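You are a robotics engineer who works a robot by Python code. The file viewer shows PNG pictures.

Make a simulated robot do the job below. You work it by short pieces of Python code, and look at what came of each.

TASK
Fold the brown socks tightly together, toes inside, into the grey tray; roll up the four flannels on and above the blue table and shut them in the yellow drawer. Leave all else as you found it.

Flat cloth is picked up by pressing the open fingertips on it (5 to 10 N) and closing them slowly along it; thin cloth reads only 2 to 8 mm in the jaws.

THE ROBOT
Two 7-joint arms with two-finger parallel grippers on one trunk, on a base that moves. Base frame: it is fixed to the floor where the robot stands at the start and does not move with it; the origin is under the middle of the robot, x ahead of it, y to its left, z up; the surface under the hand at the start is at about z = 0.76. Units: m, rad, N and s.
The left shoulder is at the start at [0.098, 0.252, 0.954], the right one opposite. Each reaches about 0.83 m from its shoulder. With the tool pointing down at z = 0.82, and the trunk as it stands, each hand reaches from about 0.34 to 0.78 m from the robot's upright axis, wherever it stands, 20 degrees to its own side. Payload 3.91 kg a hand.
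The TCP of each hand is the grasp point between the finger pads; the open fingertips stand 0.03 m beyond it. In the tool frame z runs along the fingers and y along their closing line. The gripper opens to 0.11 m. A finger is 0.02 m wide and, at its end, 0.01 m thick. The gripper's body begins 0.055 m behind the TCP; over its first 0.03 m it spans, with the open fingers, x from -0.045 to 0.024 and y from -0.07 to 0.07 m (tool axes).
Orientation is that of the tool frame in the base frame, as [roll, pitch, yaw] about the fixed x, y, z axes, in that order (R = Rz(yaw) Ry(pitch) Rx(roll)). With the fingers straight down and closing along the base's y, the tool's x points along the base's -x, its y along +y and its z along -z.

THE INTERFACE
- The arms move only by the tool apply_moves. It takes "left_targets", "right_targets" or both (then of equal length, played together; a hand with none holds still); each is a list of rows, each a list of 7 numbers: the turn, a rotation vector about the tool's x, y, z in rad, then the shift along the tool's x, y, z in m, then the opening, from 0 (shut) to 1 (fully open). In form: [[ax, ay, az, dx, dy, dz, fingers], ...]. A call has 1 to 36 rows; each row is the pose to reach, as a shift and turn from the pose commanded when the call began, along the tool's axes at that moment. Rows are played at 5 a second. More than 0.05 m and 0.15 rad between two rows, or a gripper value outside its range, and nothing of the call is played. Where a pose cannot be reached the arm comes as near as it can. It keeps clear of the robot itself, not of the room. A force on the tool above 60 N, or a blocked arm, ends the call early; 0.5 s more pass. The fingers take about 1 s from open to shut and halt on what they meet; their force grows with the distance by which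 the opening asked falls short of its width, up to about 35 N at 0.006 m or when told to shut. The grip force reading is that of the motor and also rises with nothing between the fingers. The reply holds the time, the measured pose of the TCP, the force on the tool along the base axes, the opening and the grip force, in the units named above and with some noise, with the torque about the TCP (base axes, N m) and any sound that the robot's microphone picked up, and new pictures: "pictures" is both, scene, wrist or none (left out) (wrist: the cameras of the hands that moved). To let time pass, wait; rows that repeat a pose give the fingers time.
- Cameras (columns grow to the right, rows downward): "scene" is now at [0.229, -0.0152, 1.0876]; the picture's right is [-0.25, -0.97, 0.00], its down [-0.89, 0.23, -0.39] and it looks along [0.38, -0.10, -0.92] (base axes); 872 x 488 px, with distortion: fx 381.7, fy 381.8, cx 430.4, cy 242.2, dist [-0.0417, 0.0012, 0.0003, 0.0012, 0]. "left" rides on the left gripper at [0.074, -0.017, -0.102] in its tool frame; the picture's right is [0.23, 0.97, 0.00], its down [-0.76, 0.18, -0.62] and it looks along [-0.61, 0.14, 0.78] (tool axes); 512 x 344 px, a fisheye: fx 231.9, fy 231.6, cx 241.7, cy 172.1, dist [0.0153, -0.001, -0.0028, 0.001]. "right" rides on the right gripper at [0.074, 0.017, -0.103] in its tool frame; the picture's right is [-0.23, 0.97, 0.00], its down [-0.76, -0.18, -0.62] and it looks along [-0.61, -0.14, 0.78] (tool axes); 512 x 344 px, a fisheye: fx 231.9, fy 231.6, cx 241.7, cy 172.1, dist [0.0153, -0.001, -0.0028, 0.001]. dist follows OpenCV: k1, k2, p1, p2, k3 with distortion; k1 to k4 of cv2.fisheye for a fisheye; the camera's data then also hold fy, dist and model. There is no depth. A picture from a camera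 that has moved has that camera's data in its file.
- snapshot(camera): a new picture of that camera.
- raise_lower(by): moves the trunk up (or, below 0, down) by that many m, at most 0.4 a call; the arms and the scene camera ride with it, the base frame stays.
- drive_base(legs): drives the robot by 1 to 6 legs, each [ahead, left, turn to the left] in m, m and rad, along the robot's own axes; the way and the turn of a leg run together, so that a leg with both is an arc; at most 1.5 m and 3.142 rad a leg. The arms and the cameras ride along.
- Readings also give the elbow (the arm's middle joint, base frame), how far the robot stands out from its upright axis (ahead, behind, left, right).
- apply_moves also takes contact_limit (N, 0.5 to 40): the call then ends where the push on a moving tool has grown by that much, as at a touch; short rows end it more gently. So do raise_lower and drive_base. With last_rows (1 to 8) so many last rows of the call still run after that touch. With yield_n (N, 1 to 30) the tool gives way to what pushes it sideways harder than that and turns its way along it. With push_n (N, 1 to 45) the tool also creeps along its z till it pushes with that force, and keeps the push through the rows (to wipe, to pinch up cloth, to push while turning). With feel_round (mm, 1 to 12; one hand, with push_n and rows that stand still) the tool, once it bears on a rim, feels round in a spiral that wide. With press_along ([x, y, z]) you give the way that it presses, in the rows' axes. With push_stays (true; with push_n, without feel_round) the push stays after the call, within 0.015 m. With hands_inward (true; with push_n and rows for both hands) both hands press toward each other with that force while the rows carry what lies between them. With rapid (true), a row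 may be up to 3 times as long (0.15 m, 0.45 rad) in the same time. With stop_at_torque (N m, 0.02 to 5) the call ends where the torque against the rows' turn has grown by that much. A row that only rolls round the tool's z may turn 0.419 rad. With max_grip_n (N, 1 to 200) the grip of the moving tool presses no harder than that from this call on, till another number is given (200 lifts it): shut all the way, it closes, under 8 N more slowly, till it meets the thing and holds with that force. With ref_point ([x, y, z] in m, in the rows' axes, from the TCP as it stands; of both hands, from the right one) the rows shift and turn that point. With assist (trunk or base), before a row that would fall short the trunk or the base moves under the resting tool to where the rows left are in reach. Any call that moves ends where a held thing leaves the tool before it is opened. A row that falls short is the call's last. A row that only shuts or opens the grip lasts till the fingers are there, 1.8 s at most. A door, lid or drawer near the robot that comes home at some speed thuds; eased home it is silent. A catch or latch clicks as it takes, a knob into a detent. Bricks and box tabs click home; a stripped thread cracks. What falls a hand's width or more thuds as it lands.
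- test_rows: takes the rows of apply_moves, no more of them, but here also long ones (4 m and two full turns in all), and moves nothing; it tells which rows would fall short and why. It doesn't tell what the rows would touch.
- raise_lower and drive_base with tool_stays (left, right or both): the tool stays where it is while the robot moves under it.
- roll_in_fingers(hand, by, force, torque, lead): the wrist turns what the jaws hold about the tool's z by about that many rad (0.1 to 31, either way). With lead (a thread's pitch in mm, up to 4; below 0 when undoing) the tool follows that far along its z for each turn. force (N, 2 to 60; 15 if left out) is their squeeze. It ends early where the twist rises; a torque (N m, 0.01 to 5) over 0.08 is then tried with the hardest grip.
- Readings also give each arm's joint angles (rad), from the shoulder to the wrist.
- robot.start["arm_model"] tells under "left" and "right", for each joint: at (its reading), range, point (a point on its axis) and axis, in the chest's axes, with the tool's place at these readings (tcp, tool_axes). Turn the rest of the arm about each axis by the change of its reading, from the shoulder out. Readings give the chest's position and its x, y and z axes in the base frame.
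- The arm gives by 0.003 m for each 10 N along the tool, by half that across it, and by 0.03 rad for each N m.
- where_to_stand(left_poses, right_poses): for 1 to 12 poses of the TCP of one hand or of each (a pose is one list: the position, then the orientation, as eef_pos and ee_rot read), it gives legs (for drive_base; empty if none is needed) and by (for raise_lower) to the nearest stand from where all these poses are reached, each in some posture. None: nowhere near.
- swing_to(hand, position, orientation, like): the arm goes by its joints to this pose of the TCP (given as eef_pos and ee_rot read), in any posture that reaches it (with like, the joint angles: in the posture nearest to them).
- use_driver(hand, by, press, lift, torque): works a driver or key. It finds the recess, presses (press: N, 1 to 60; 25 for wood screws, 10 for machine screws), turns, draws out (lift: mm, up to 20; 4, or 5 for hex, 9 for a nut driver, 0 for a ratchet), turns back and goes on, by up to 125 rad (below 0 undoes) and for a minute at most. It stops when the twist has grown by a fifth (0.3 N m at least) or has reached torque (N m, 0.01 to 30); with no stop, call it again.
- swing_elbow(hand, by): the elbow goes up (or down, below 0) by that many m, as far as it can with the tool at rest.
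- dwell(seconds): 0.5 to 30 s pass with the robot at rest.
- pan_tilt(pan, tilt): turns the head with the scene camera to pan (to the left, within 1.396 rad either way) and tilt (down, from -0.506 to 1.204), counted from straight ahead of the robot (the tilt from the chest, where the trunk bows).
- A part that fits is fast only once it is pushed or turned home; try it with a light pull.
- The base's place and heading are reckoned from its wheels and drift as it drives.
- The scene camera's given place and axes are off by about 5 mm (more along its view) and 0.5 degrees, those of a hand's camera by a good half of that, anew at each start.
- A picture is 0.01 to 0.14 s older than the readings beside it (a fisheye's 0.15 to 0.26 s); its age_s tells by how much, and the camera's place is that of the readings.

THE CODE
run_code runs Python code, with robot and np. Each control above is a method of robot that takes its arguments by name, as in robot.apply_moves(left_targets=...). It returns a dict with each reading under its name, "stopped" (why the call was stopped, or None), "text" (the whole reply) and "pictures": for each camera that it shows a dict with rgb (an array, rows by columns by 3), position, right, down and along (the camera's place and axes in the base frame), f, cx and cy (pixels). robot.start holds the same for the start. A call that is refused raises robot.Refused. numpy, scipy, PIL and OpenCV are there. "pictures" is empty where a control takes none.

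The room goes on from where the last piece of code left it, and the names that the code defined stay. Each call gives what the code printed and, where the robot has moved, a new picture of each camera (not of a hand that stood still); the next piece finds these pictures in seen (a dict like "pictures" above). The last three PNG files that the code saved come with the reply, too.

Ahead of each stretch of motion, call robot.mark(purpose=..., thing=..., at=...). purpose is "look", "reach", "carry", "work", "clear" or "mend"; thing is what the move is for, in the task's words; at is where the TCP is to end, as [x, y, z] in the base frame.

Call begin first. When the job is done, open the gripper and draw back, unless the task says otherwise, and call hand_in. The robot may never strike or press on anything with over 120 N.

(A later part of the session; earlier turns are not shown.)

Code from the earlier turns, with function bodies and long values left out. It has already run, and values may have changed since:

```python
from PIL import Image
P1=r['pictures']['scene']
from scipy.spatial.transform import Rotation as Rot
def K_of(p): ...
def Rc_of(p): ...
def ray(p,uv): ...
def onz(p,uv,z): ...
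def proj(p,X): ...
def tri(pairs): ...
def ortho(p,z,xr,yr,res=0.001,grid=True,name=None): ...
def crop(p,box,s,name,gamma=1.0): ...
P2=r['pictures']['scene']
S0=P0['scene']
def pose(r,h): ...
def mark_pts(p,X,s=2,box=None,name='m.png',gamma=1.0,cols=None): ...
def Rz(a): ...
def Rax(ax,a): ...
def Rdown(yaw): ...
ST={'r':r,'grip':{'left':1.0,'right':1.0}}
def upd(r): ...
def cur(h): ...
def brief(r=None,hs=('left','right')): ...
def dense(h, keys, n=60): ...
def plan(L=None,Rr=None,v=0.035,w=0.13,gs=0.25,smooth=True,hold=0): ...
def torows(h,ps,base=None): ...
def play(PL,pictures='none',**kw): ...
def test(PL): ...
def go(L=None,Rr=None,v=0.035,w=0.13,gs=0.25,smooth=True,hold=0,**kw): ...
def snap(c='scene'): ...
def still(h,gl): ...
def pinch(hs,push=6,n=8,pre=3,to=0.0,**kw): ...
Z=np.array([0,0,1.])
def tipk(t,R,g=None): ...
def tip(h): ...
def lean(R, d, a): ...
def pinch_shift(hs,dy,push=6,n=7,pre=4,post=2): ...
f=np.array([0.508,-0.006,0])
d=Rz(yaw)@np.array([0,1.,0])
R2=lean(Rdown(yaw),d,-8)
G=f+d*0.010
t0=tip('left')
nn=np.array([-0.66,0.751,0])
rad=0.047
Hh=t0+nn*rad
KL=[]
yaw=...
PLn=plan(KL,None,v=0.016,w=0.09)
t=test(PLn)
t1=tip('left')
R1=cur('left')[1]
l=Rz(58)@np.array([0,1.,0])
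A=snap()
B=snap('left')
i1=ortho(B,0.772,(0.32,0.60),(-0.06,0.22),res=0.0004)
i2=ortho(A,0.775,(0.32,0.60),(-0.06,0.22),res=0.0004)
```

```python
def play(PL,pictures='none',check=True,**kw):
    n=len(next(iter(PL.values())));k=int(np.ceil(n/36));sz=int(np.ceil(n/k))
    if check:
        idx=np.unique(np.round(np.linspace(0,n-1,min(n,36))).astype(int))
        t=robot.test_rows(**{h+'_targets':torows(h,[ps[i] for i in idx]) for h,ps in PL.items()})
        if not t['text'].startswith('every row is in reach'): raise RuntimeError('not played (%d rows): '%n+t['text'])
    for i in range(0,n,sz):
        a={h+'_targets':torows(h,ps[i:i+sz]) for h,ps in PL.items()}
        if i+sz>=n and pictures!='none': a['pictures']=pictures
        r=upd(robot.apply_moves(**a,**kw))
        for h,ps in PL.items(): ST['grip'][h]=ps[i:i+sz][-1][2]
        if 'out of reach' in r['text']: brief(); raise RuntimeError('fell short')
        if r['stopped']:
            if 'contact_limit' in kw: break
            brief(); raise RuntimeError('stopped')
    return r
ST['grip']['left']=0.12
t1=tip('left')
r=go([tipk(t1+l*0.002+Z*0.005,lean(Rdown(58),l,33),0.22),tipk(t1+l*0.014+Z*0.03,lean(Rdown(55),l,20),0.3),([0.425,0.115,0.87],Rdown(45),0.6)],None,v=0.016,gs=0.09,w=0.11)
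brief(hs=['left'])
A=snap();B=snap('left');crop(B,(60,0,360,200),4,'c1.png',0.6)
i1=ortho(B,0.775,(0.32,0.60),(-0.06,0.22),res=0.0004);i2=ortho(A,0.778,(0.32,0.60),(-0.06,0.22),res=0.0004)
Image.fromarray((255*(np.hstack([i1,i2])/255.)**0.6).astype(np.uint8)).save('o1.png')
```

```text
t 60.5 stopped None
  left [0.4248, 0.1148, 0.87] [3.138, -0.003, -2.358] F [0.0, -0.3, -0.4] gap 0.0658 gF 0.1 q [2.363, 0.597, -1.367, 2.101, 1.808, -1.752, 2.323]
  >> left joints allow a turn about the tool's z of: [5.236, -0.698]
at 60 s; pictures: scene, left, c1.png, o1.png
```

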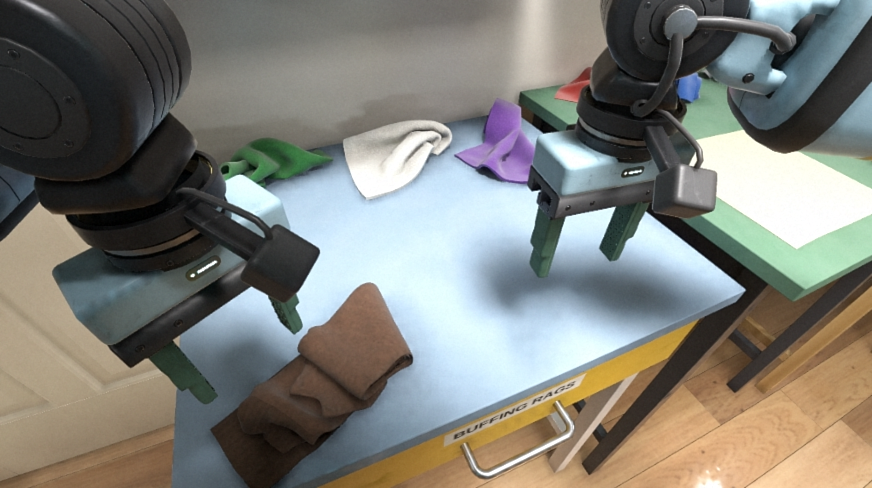

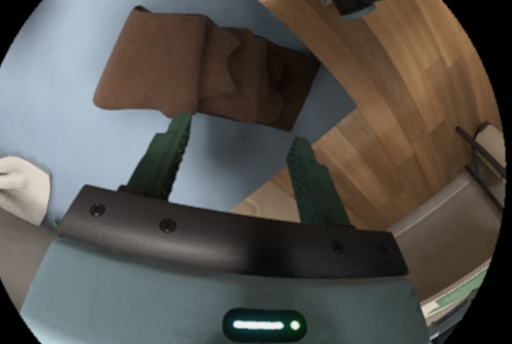

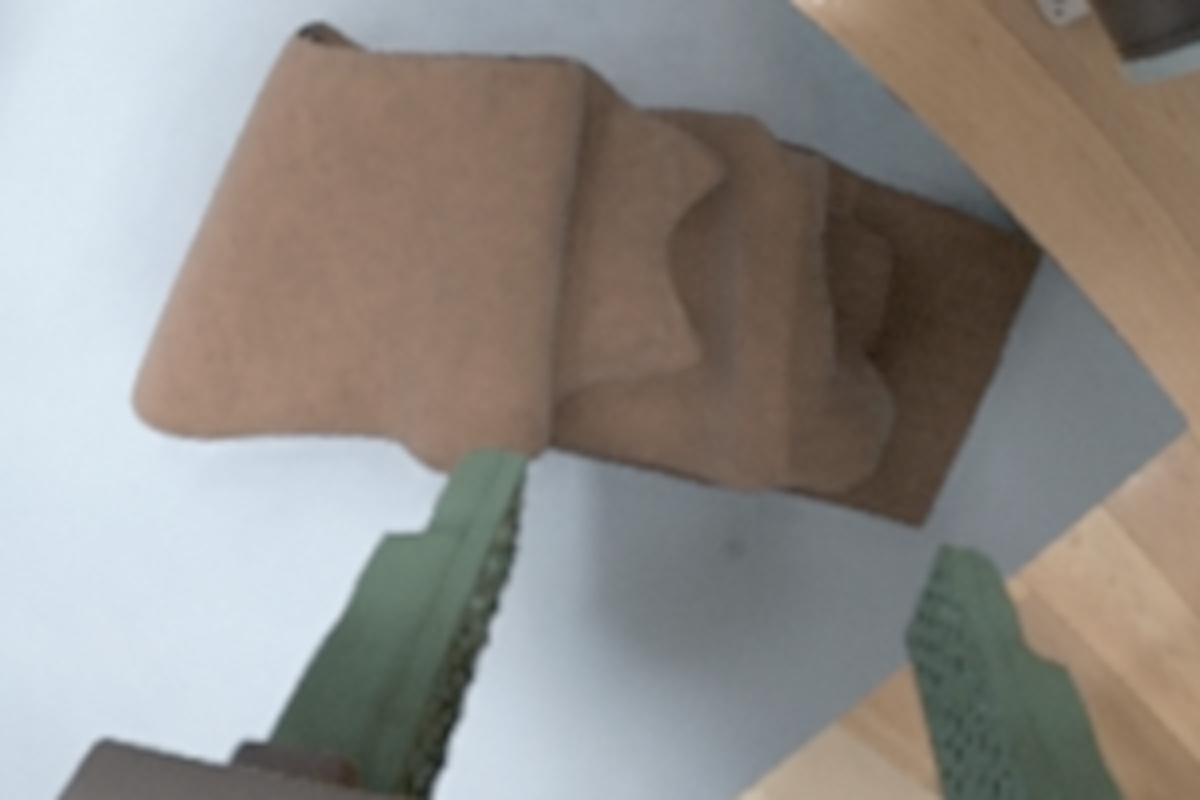

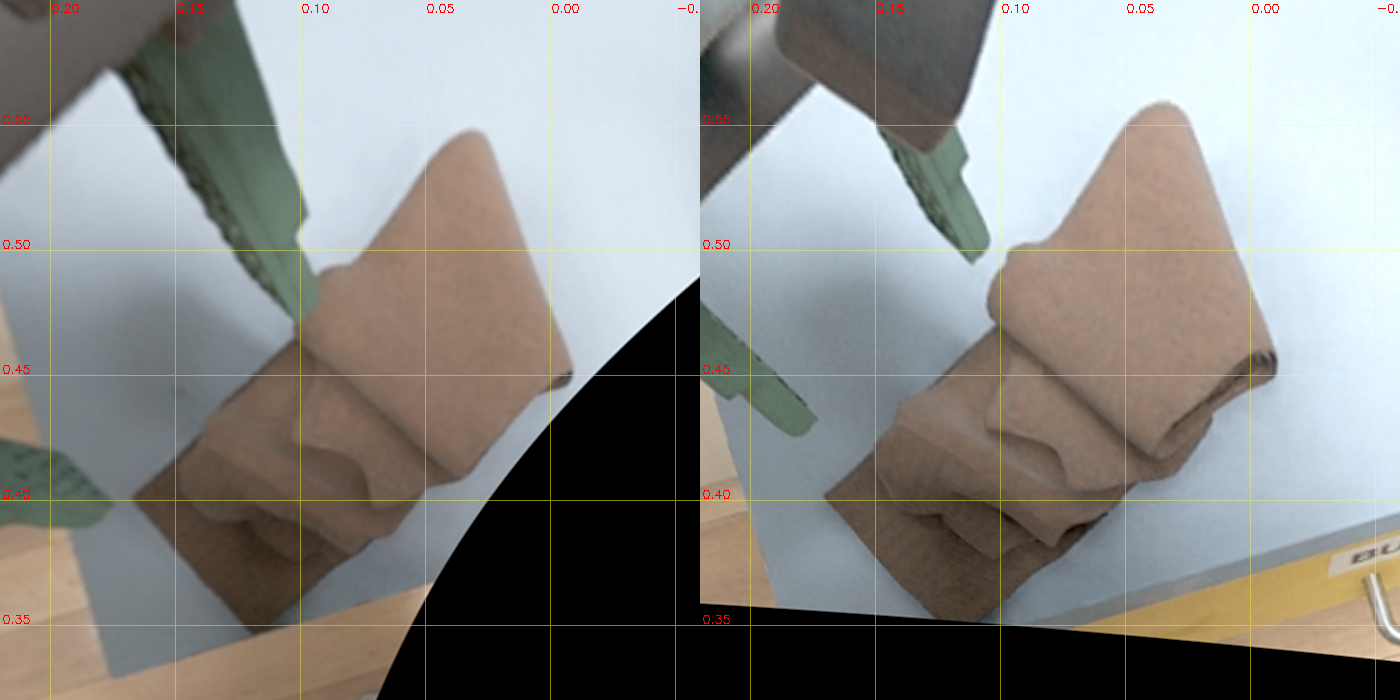

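```python
f=np.array([0.490,0.010,0]);yaw=22;d=Rz(yaw)@np.array([0,1.,0]);R2=lean(Rdown(yaw),d,-8)
G=f+d*0.014
robot.mark(purpose="mend", thing="folded end of the brown socks", at=list(G+Z*0.796))
r=go([tipk(G+Z*0.815,R2,0.45),tipk(G+Z*0.773,R2,0.45)],None,v=0.022,w=0.09,gs=0.1)
r=pinch_shift(['left'],0.012,push=8,post=3)
brief(hs=['left'])
```

```text
t 65.9 stopped None
  left [0.4825, 0.0307, 0.7974] [3.007, 0.005, -2.754] F [1.4, -1.4, 7.2] gap 0.0095 gF 34.6 q [2.342, 0.258, -1.604, 1.714, 1.702, -1.681, 1.841]
  >> left joints allow a turn about the tool's z of: [4.712, -1.222]
at 66 s; pictures: scene, left
```

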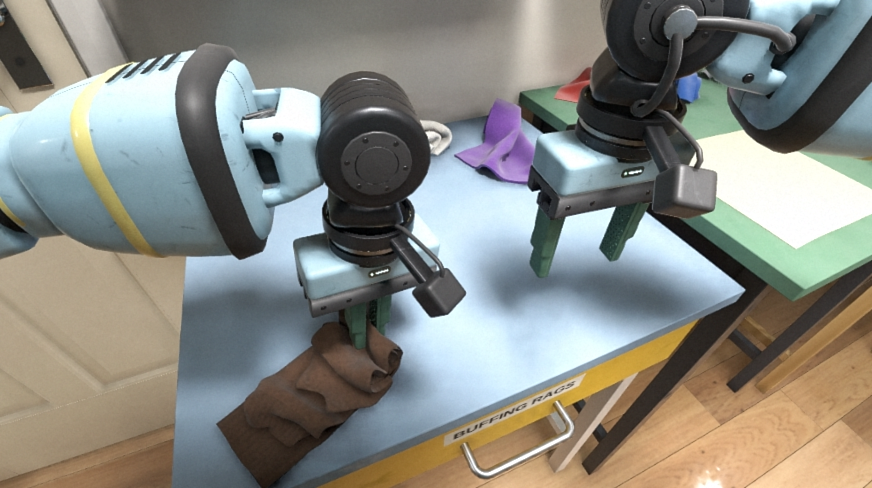

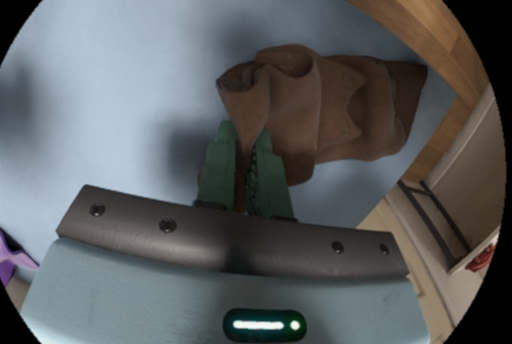

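```python
t0=tip('left');t0[2]=0;l=np.array([-0.64,0.768,0]);t1=t0-l*0.12;rad=0.064;Hh=t1+l*0.058
KL=[tipk(t0-l*0.02+Z*0.780,lean(Rdown(23),l,-8),0),tipk(t1+Z*0.79,lean(Rdown(24),l,-8),0)]
for a,ln,yaw in((55,2,29),(90,14,38),(125,27,47),(155,38,53)):
    dd=Rz(yaw)@np.array([0,1.,0])
    KL.append(tipk(Hh-l*rad*np.cos(np.radians(a))+Z*(0.771+rad*np.sin(np.radians(a))),lean(Rdown(yaw),dd,ln),0))
robot.mark(purpose="work", thing="brown socks", at=list(KL[-1][0]))
r=go(KL,None,v=0.018,w=0.09);brief(hs=['left'])
A=snap();crop(A,(280,220,520,420),5,'c1.png',0.7)
```

```text
t 70.3 stopped None
  left [0.4709, 0.0411, 0.8154] [-2.483, 0.0, -2.222] F [0.3, -0.2, 0.5] gap 0.009 gF 34.6 q [2.258, 0.616, -1.548, 2.311, 1.018, -1.271, 2.704]
  >> left joints allow a turn about the tool's z of: [6.109, -0.873]
at 70 s; pictures: scene, left, c1.png
```

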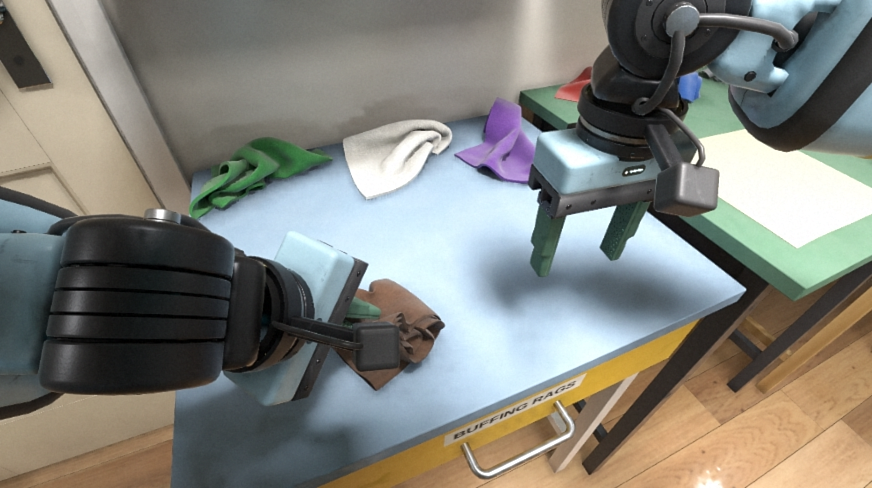

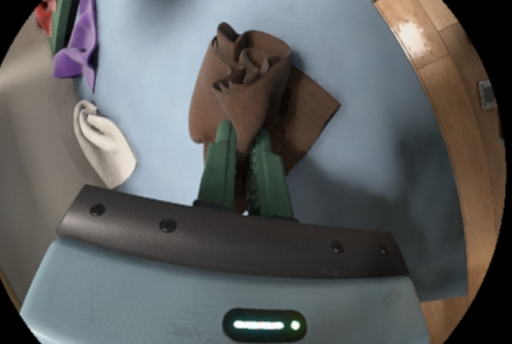

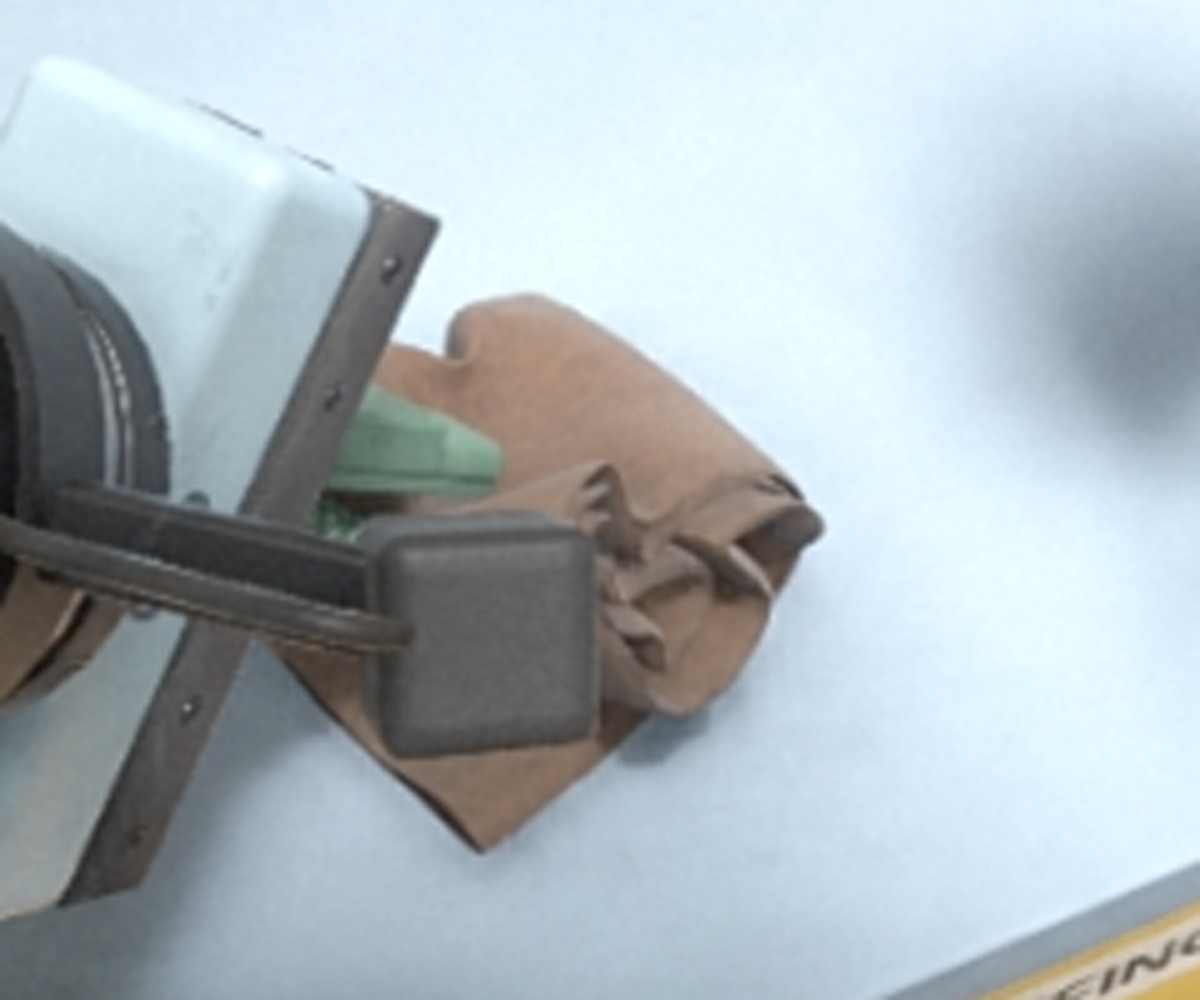

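```python
t1=tip('left');R1=cur('left')[1];l2=Rz(50)@np.array([0,1.,0]);print(t1)
robot.mark(purpose="clear", thing="brown socks", at=[0.45,0.07,0.87])
KL=[tipk(t1+l2*0.016-Z*0.006,R1,0),tipk(t1+l2*0.022-Z*0.004,R1,0.2),tipk(t1+l2*0.042+Z*0.014,lean(Rdown(52),l2,32),0.25),tipk(t1+l2*0.045+Z*0.045,lean(Rdown(48),l2,15),0.6),([0.455,0.055,0.88],Rdown(44),0.95)]
r=go(KL,None,v=0.016,gs=0.1,w=0.11)
brief(hs=['left'])
A=snap();B=snap('left');crop(B,(60,0,360,200),4,'c1.png',0.6)
i1=ortho(B,0.778,(0.36,0.64),(-0.12,0.16),res=0.0004);i2=ortho(A,0.78,(0.36,0.64),(-0.12,0.16),res=0.0004)
Image.fromarray((255*(np.hstack([i1,i2])/255.)**0.6).astype(np.uint8)).save('o1.png')
```

```text
[0.4836 0.0315 0.7948]
t 73.3 stopped None
  left [0.4546, 0.0551, 0.8806] [3.138, -0.002, -2.369] F [0.1, -0.3, -0.2] gap 0.1042 gF 0.0 q [2.484, 0.41, -1.491, 1.888, 1.845, -1.669, 2.274]
  >> left joints allow a turn about the tool's z of: [5.236, -0.698]
at 73 s; pictures: scene, left, c1.png, o1.png
```

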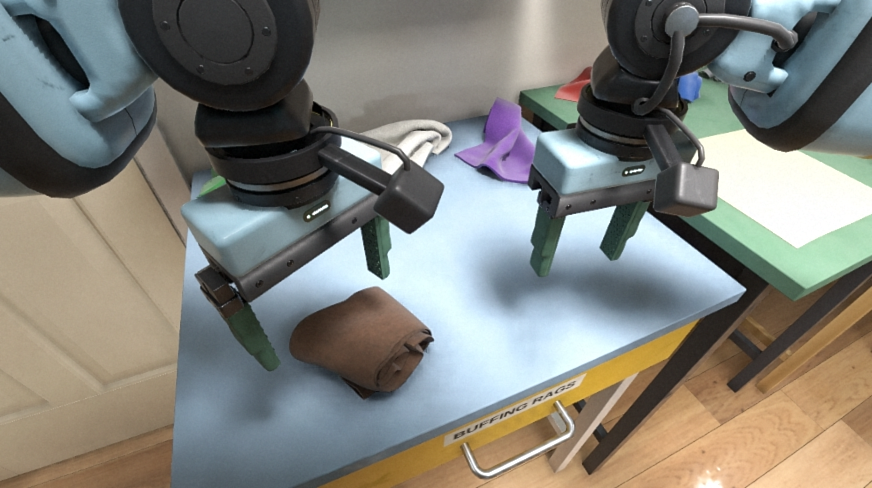

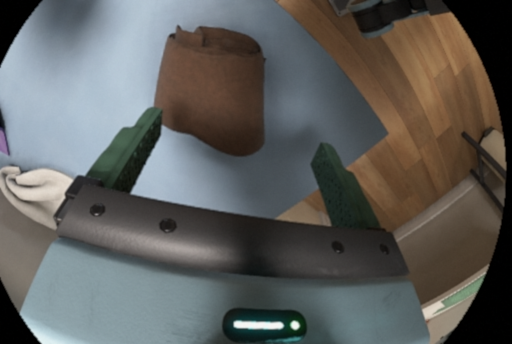

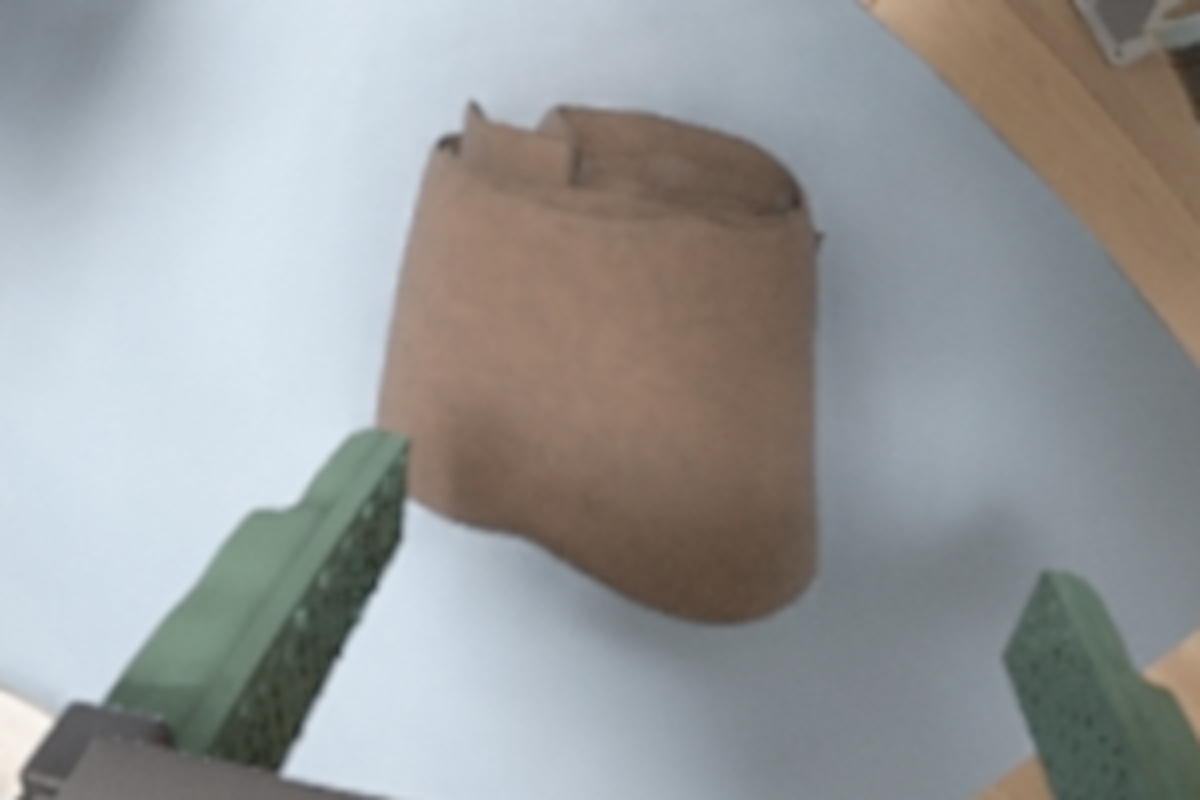

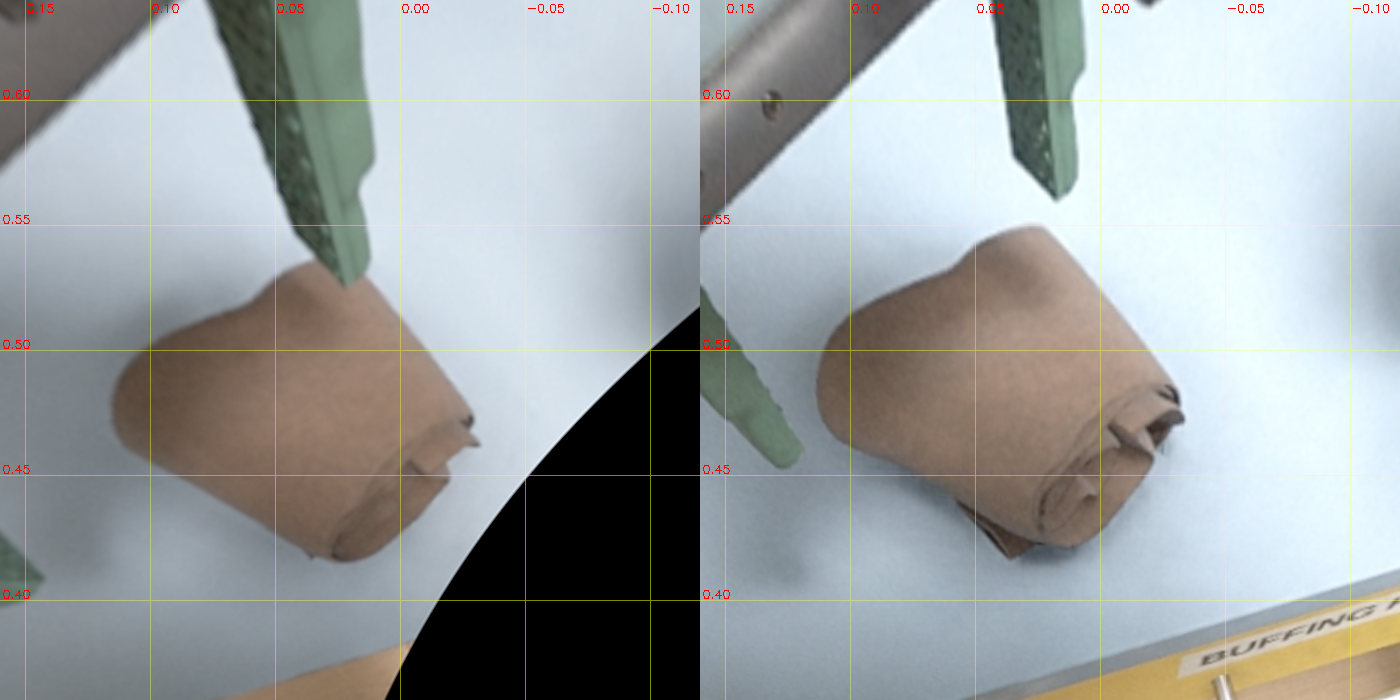

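```python
A=snap()
# table edges from scene picture
FRc=onz(A,[(746,290)],0.772)[0];fe=onz(A,[(318,486),(746,290)],0.772);le=onz(A,[(171,487),(193,174)],0.772);be=onz(A,[(193,174),(345,143),(485,116)],0.772)
print('front',fe,'left',le,'back',be)
for nm,e in(('front',fe),('left',le),('back',be[[0,2]])):
    dd=e[1]-e[0];print(nm,np.degrees(np.arctan2(dd[1],dd[0])))
TH=16.0;U=Rz(TH)@np.array([1.,0,0]);V=Rz(TH)@np.array([0,1.,0])
def uvz(X): X=np.array(X,float); return np.stack([X@U,X@V,X[...,2]],-1)
def W(u,v,z): return U*u+V*v+Z*z
print(uvz(fe),uvz(le),uvz(be))
def onplane(p,uv,n,c):
    d=ray(p,uv);o=np.array(p['position']);t=(c-o@n)/(d@n);return o+d*t[:,None]
uw=uvz(be)[:,0].mean()
sb=uvz(onplane(P1,[(152,142)],U,uw));print('shelf back left',sb)
sf=uvz(onplane(P1,[(91,164),(95,179)],V,sb[0,1]));print('shelf front left',sf)
print('shelf front right',uvz(onplane(P1,[(598,139),(598,149)],U,sf[0,0])))
for du in(0.0,0.02,0.04): print('tray front',du,uvz(onplane(P1,[(436,110),(589,110),(436,142),(587,136)],U,sf[0,0]+du)))
crop(P1,(60,70,640,220),3,'c1.png')
```

```text
front [[ 0.3509  0.0722  0.772 ]
 [ 0.5042 -0.415   0.772 ]] left [[0.3592 0.1917 0.772 ]
 [0.8348 0.3356 0.772 ]] back [[ 0.8348  0.3356  0.772 ]
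 [ 0.9115  0.0846  0.772 ]
 [ 0.9977 -0.1978  0.772 ]]
front -72.53445468404067
left 16.839591237498922
back -73.02192049555453
[[ 0.3573 -0.0273  0.772 ]
 [ 0.3703 -0.5379  0.772 ]] [[0.3981 0.0852 0.772 ]
 [0.895  0.0925 0.772 ]] [[ 0.895   0.0925  0.772 ]
 [ 0.8995 -0.1699  0.772 ]
 [ 0.9045 -0.4652  0.772 ]]
shelf back left [[0.8997 0.0809 1.1093]]
shelf front left [[0.6892 0.0809 1.1074]
 [0.6889 0.0809 1.0935]]
shelf front right [[ 0.6892 -0.5182  1.1086]
 [ 0.6892 -0.5208  1.0943]]
tray front 0.0 [[ 0.6892 -0.2639  1.1487]
 [ 0.6892 -0.4945  1.1486]
 [ 0.6892 -0.2642  1.112 ]
 [ 0.6892 -0.4968  1.1133]]
tray front 0.02 [[ 0.7092 -0.2723  1.1484]
 [ 0.7092 -0.5134  1.1483]
 [ 0.7092 -0.2725  1.11  ]
 [ 0.7092 -0.5158  1.1114]]
tray front 0.04 [[ 0.7292 -0.2806  1.1481]
 [ 0.7292 -0.5324  1.148 ]
 [ 0.7292 -0.2808  1.108 ]
 [ 0.7292 -0.5349  1.1094]]
at 73 s; pictures: c1.png
```

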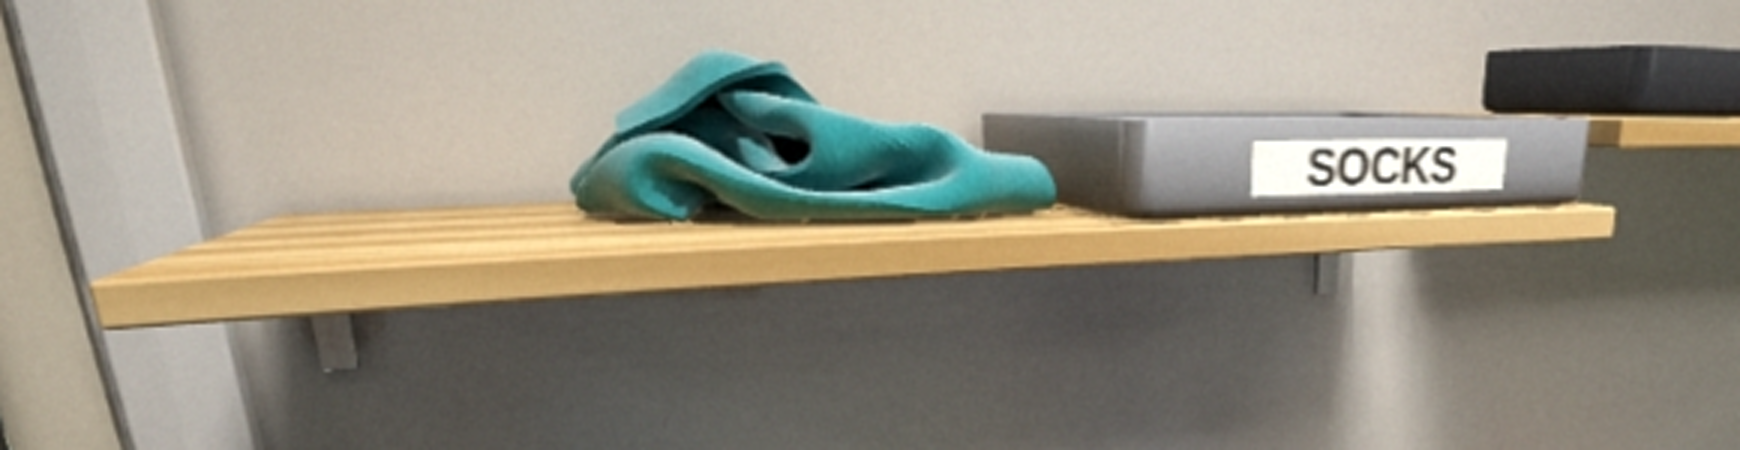

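```python
TH=17.0;U=Rz(TH)@np.array([1.,0,0]);V=Rz(TH)@np.array([0,1.,0])
print('legs',uvz(onz(S0,[(518,265),(546,263),(678,180)],0.0)))
print('handle',[uvz(tri([(S0,a),(P2,b)])[0]) for a,b in(((429,236),(465,445)),((513,188),(557,402)))])
print('handle on plane',uvz(onplane(S0,[(429,236),(513,188),(252,312),(283,327),(619,140),(651,94)],U,0.372)))
def pitch(R,a):  # lean the top of the hand toward its camera side (tool +x)
    return R@Rax([0,1,0],-a)
Rg=pitch(Rdown(47),32);print(Rg)
C=np.array([0.477,0.035,0])
KR=[([0.48,-0.10,0.87],pitch(Rdown(28),15),0.9),tipk(C+Z*0.83-Rg[:,2]*0.01,Rg,1.0),tipk(C+Z*0.775,Rg,1.0)]
KL=[([0.45,0.17,0.89],Rdown(35),1.0),([0.44,0.27,0.90],Rdown(25),0.8),([0.44,0.29,0.90],Rdown(20),0.7)]
PLn=plan(KL,KR,v=0.03,w=0.11);t=test(PLn)
def P6(p,R): return [*map(float,p),*map(float,Rot.from_matrix(R).as_euler('xyz'))]
for pt in (32,45):
    print(robot.where_to_stand(right_poses=[P6(W(0.775,-0.41,1.14),pitch(Rdown(17),pt)),P6(W(0.76,-0.41,1.22),pitch(Rdown(17),pt))],left_poses=[P6(W(0.74,-0.15,1.15),pitch(Rdown(17),45))])['text'])
```

```text
legs [[ 0.4042 -0.5103  0.    ]
 [ 0.3644 -0.5866  0.    ]
 [ 0.3608 -1.1581  0.    ]]
handle [array([ 0.3561, -0.1677,  0.7145]), array([ 0.3553, -0.2774,  0.7184])]
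handle on plane [[ 0.372  -0.177   0.6728]
 [ 0.372  -0.3007  0.6745]
 [ 0.372   0.0217  0.7297]
 [ 0.372   0.0204  0.6494]
 [ 0.372  -0.5077  0.632 ]
 [ 0.372  -0.5069  0.725 ]]
[[-0.5784 -0.7314  0.3614]
 [-0.6202  0.682   0.3876]
 [-0.5299  0.     -0.848 ]]
test(12 rows): every row is in reach
legs: [[0.3, -0.15, 0.0]]
by: 0.2
legs: [[0.225, -0.15, 0.0]]
by: 0.2
at 73 s; pictures: scene
```

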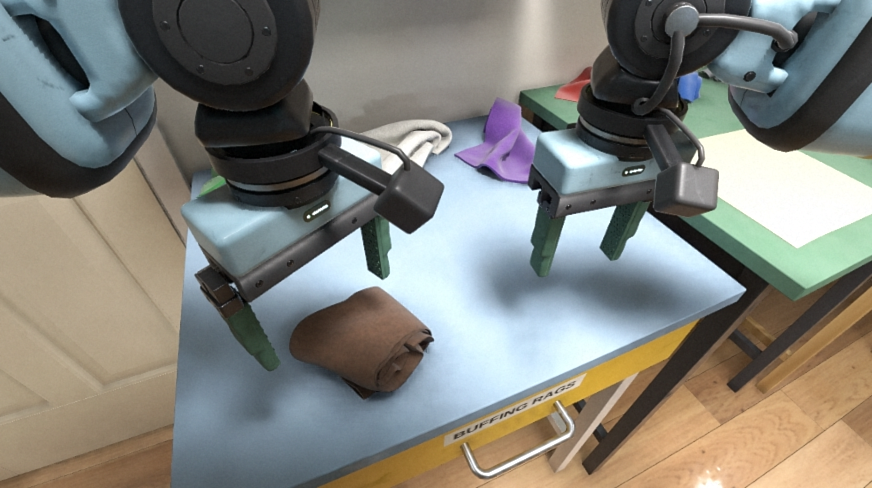

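```python
Rg=pitch(Rdown(47),37);C=np.array([0.477,0.038,0])
KR=[([0.48,-0.10,0.87],pitch(Rdown(28),17),0.9),tipk(C+Z*0.825-Rg[:,2]*0.012,Rg,1.0),tipk(C+Z*0.778,Rg,1.0)]
robot.mark(purpose="reach", thing="folded brown socks", at=list(KR[-1][0]))
r=go(KL,KR,v=0.03,w=0.11)
r=go(None,[tipk(C+Z*0.760,Rg,1.0)],v=0.003,contact_limit=2.5)
brief();print(tip('right'))
```

```text
t 78.0 stopped stopped in row 7 (right hand): the force on the tool changed by as much as was asked; the commanded pose now lies on the row's line, as far along as the tool got
  left [0.4406, 0.2904, 0.8994] [-3.136, 0.005, -2.796] F [-0.1, -0.3, 0.0] gap 0.0759 gF 0.1 q [2.452, 1.093, -1.379, 2.107, 1.855, -1.836, 1.408]
  right [0.4664, 0.0264, 0.7885] [3.136, 0.648, -2.323] F [-0.9, 0.4, 0.7] gap 0.1098 gF 0.1 q [2.248, 0.435, -1.628, 2.178, -2.145, 1.154, -2.084]
  >> right joints allow a turn about the tool's z of: [6.109, -1.571]
  >> stopped in row 7 (right hand): the force on the tool changed by as much as was asked; the commanded pose now lies on the row's line, as far along as the tool got
[0.477  0.038  0.7678]
at 78 s; pictures: scene, right, left
```

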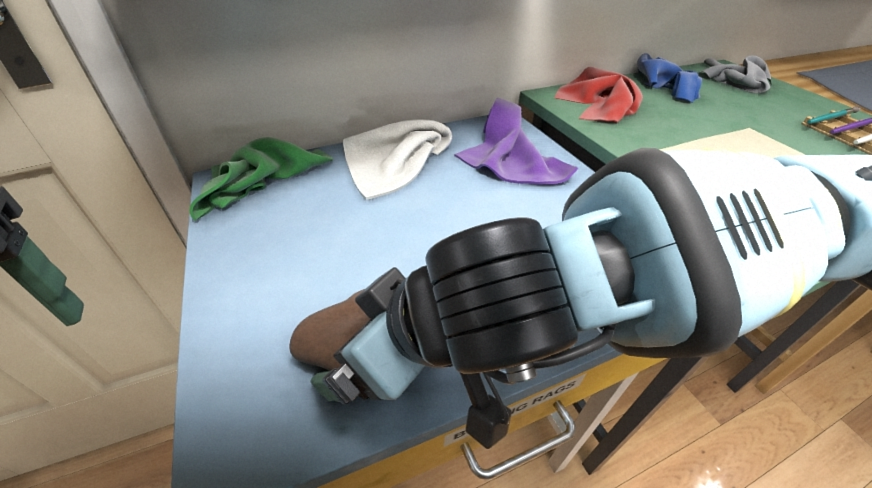

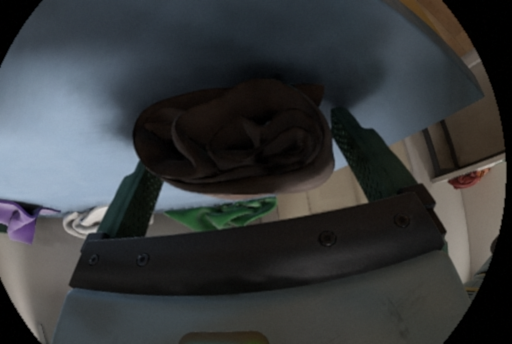

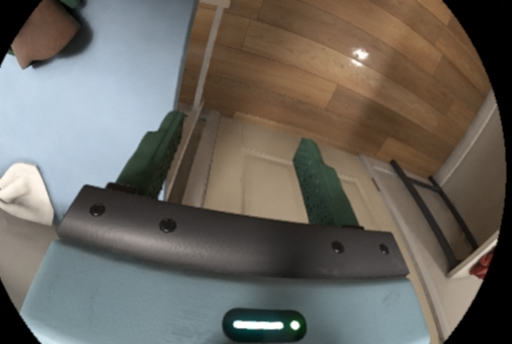

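```python
r=upd(robot.apply_moves(right_targets=still('right',list(np.linspace(1,0.18,9)[1:])+[0.18]),max_grip_n=10));ST['grip']['right']=0.18
brief(hs=['right'])
B=snap('right');crop(B,(100,20,400,240),4,'c1.png',0.45)
```

```text
t 85.6 stopped None
  right [0.4669, 0.0259, 0.7893] [3.135, 0.646, -2.325] F [-0.7, 0.4, 1.2] gap 0.0297 gF 5.6 q [2.248, 0.438, -1.627, 2.178, -2.142, 1.152, -2.087]
  >> right joints allow a turn about the tool's z of: [6.109, -1.571]
at 86 s; pictures: scene, right, c1.png
```

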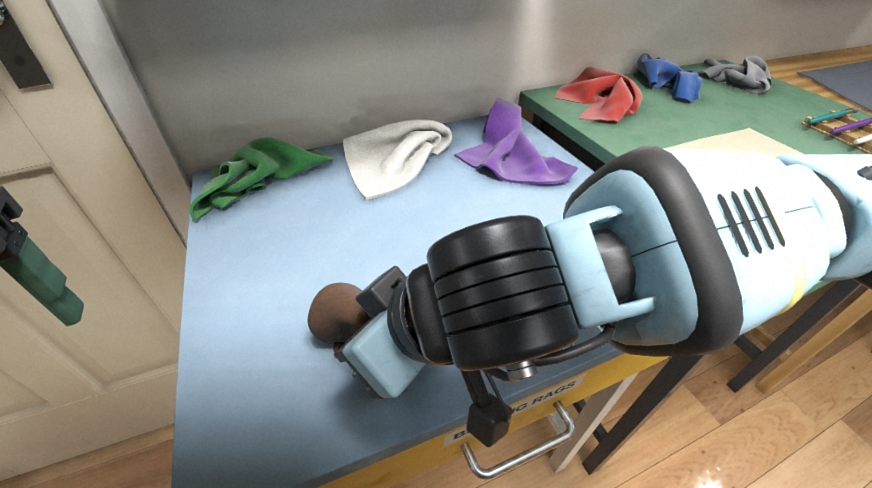

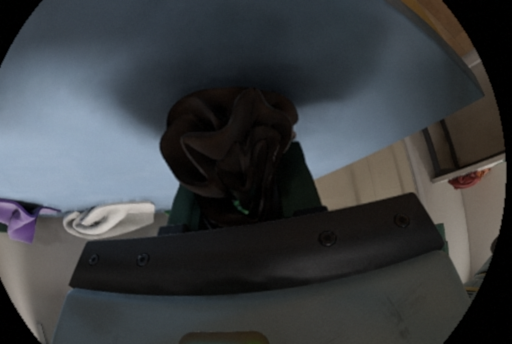

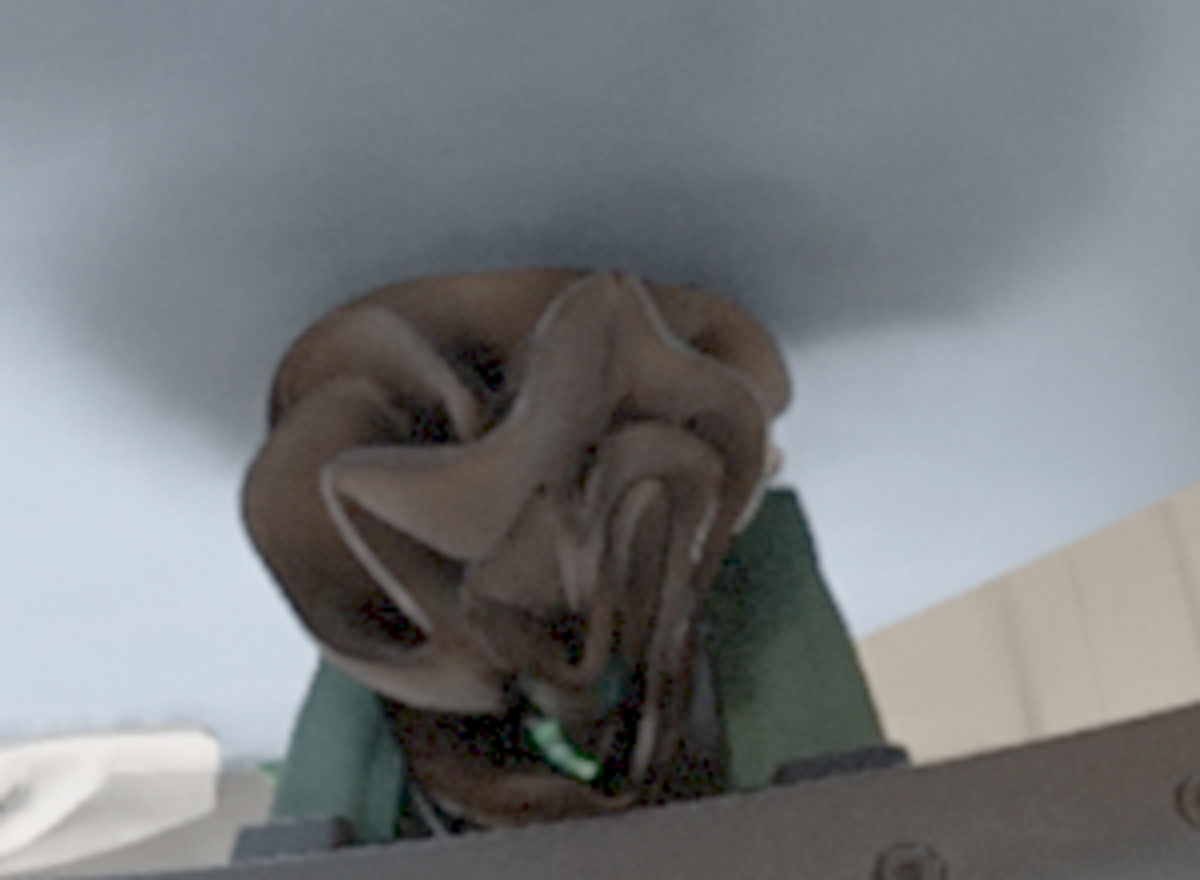

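```python
p,R=cur('right')
robot.mark(purpose="carry", thing="folded brown socks", at=list(W(0.775,-0.40,1.15)))
r=go(None,[(p+Z*0.05,R,None),([0.51,-0.08,0.92],pitch(Rdown(22),38),None),([0.54,-0.17,0.97],pitch(Rdown(0),40),None)],v=0.03,w=0.1)
brief(hs=['right'])
r=upd(robot.raise_lower(by=0.24));print(r['text'])
```

```text
t 88.5 stopped None
  right [0.5387, -0.1693, 0.9702] [3.141, 0.705, -3.14] F [-0.7, 0.6, -0.7] gap 0.0258 gF 6.9 q [2.597, 0.766, -1.447, 2.121, -1.843, 1.599, -1.806]
  >> right joints allow a turn about the tool's z of: [4.887, -1.222]
time: 92.2
left_eef_pos: [0.441, 0.2904, 1.1383]
left_ee_rot: [-3.134, 0.003, -2.798]
left_contact_force: [0.2, -0.4, -0.1]
left_torque: [0.06, 0.01, 0.0]
left_finger_gap: 0.0759
left_gripper_force: 0.0
left_joint angles: [1.831, 0.939, -1.044, 1.918, 1.681, -2.009, 1.333]
left_elbow: [0.2628, 0.505, 1.193]
right_eef_pos: [0.5396, -0.1691, 1.2086]
right_ee_rot: [-3.14, 0.703, -3.142]
right_contact_force: [-1.3, 0.7, -0.2]
right_torque: [-0.07, -0.13, 0.01]
right_finger_gap: 0.0258
right_gripper_force: 6.5
right_joint angles: [2.094, 0.691, -1.293, 1.943, -1.97, 1.648, -1.962]
right_elbow: [0.314, -0.4419, 1.2529]
trunk travel left (down, up): [-0.454, 0.061]
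robot x, y, heading: [-0.0011, 0.0034, 0.005]
stands out: [0.57, 0.28, 0.58, 0.51]
chest position: [0.027, -0.0001, 1.2038]
chest axes: [[0.9398, 0.0, -0.3418], [0.0, 1.0, 0.0], [0.3418, 0.0, 0.9398]]
head pan, tilt: [-0.101, 0.75]
at 92 s; pictures: scene, right, left
```

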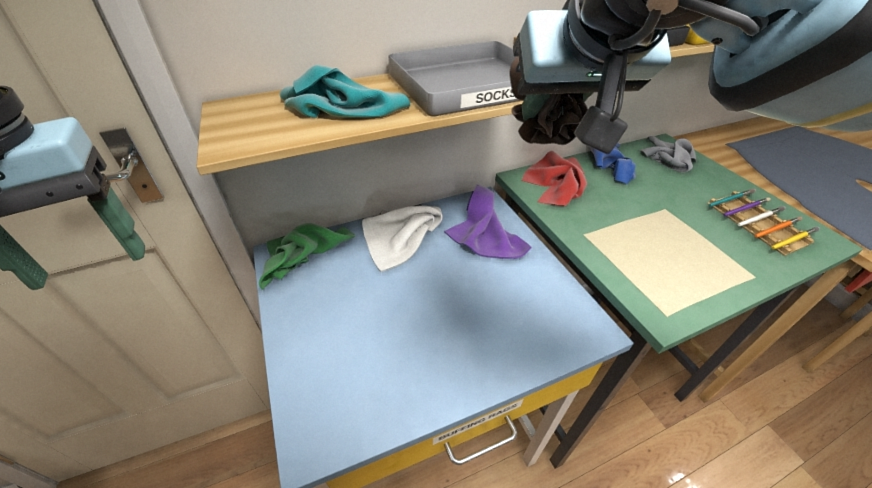

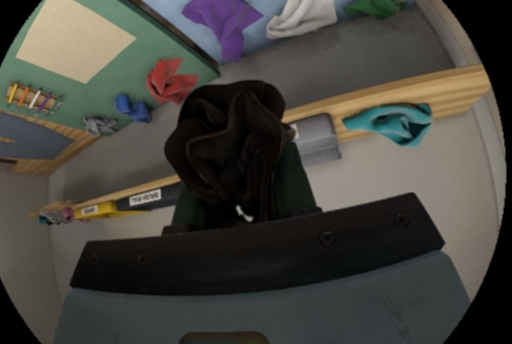

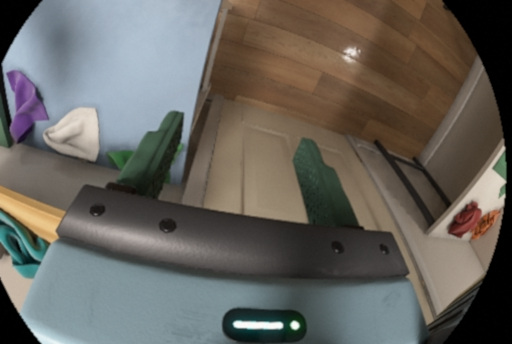

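```python
P3=seen['scene'];print({k:v for k,v in P3.items() if k!='rgb'})
def T(*pairs): X,e=tri(pairs); return np.round(uvz(X),4),e
print('shelf FL',T((P1,(91,164)),(P3,(196,167))))
print('shelf BL',T((P1,(152,142)),(P3,(202,102))))
print('tray FL top',T((P1,(436,110)),(P3,(430,94))))
print('tray BL top',T((P1,(388,108)),(P3,(389,55))))
print('white tip',T((P2,(366,199)),(P3,(381,270))), 'white c2',T((P2,(343,139)),(P3,(362,219))))
print('purple L',T((P2,(454,155)),(P3,(445,232))),'purple R',T((P2,(578,168)),(P3,(531,246))))
print('table FR',T((P2,(746,290)),(P3,(633,343))))
print('green table FL',T((P2,(805,287)),(P3,(664,346))))
print('handle',T((P2,(465,445)),(P3,(447,443))),T((P2,(557,402)),(P3,(506,416))))
print('legs',uvz(onz(P3,[(531,465),(555,468)],0.0)))
print('tray',uvz(onz(P3,[(430,94),(389,55),(497,41)],1.147)))
crop(P3,(250,30,550,300),4,'c1.png',0.8)
```

```text
{'position': array([ 0.1663, -0.0086,  1.3785]), 'right': array([-0.1009, -0.9949,  0.    ]), 'down': array([-0.6784,  0.0687, -0.7314]), 'along': array([ 0.7277, -0.0738, -0.6819]), 'f': 381.7, 'cx': 430.4, 'cy': 242.2, 'fy': 381.8, 'dist': array([-0.0417,  0.0012,  0.0003,  0.0012,  0.    ]), 'model': 'radial', 'age_s': 0.098}
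shelf FL (array([0.6828, 0.0655, 1.1085]), [array([ 0.7, -0.3]), array([-0.4,  0.2])])
shelf BL (array([0.9147, 0.066 , 1.109 ]), [array([ 1.7, -0.6]), array([-1.2,  0.7])])
tray FL top (array([ 0.6914, -0.2799,  1.1485]), [array([0.7, 0. ]), array([-0.6, -0. ])])
tray BL top (array([ 0.8957, -0.2814,  1.1492]), [array([ 0.1, -0. ]), array([-0.1,  0. ])])
white tip (array([ 0.7255, -0.1775,  0.7622]), [array([ 0.3, -0.1]), array([-0.2,  0. ])]) white c2 (array([ 0.8785, -0.1804,  0.7902]), [array([-0.,  0.]), array([-0., -0.])])
purple L (array([ 0.7747, -0.3531,  0.7738]), [array([0.7, 0.1]), array([-0.5, -0.1])]) purple R (array([ 0.6364, -0.5034,  0.7921]), [array([-0.9, -0.4]), array([0.6, 0.4])])
table FR (array([ 0.3625, -0.5482,  0.7695]), [array([-0.4, -0.5]), array([0.2, 0.4])])
green table FL (array([ 0.3238, -0.5618,  0.8091]), [array([0.1, 0.1]), array([-0. , -0.1])])
handle (array([ 0.367 , -0.1762,  0.6784]), [array([ 0. , -0.8]), array([-0. ,  0.5])]) (array([ 0.3631, -0.2896,  0.6934]), [array([-0.2, -0.7]), array([0.1, 0.4])])
legs [[ 0.4009 -0.518   0.    ]
 [ 0.3617 -0.5854  0.    ]]
tray [[ 0.6945 -0.2821  1.147 ]
 [ 0.9027 -0.2838  1.147 ]
 [ 0.9048 -0.5232  1.147 ]]
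at 92 s; pictures: c1.png
```

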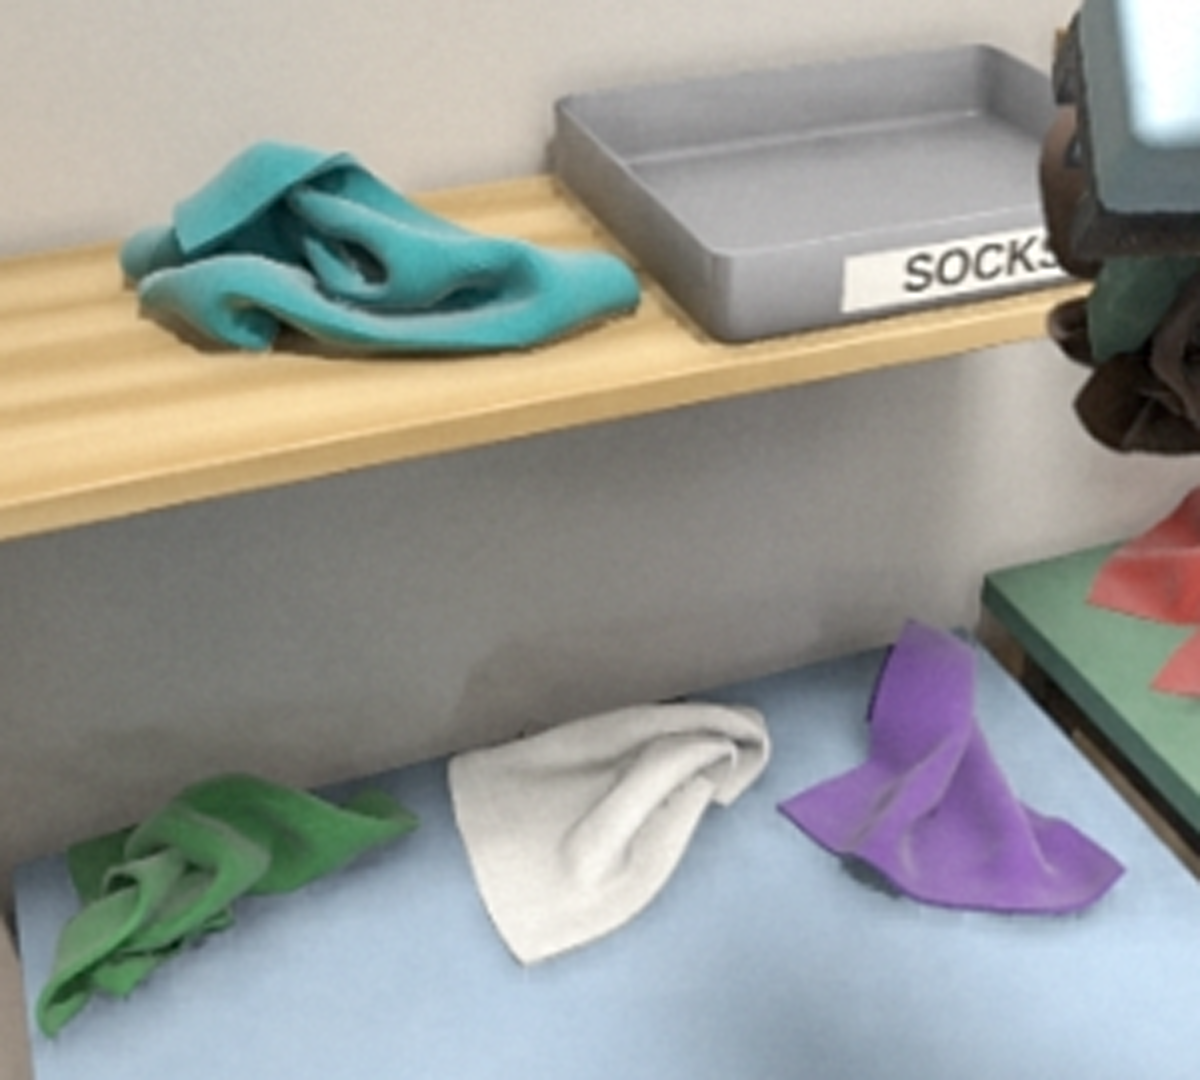

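```python
robot.mark(purpose="look", thing="blue table legs", at=list(cur('right')[0]))
r=upd(robot.pan_tilt(pan=0.0,tilt=1.2));P4=r['pictures']['scene']
ortho(P4,0.2,(-0.1,0.7),(-0.6,0.6),res=0.0013,name='o1.png')
```

```text
at 94 s; pictures: scene, o1.png
```

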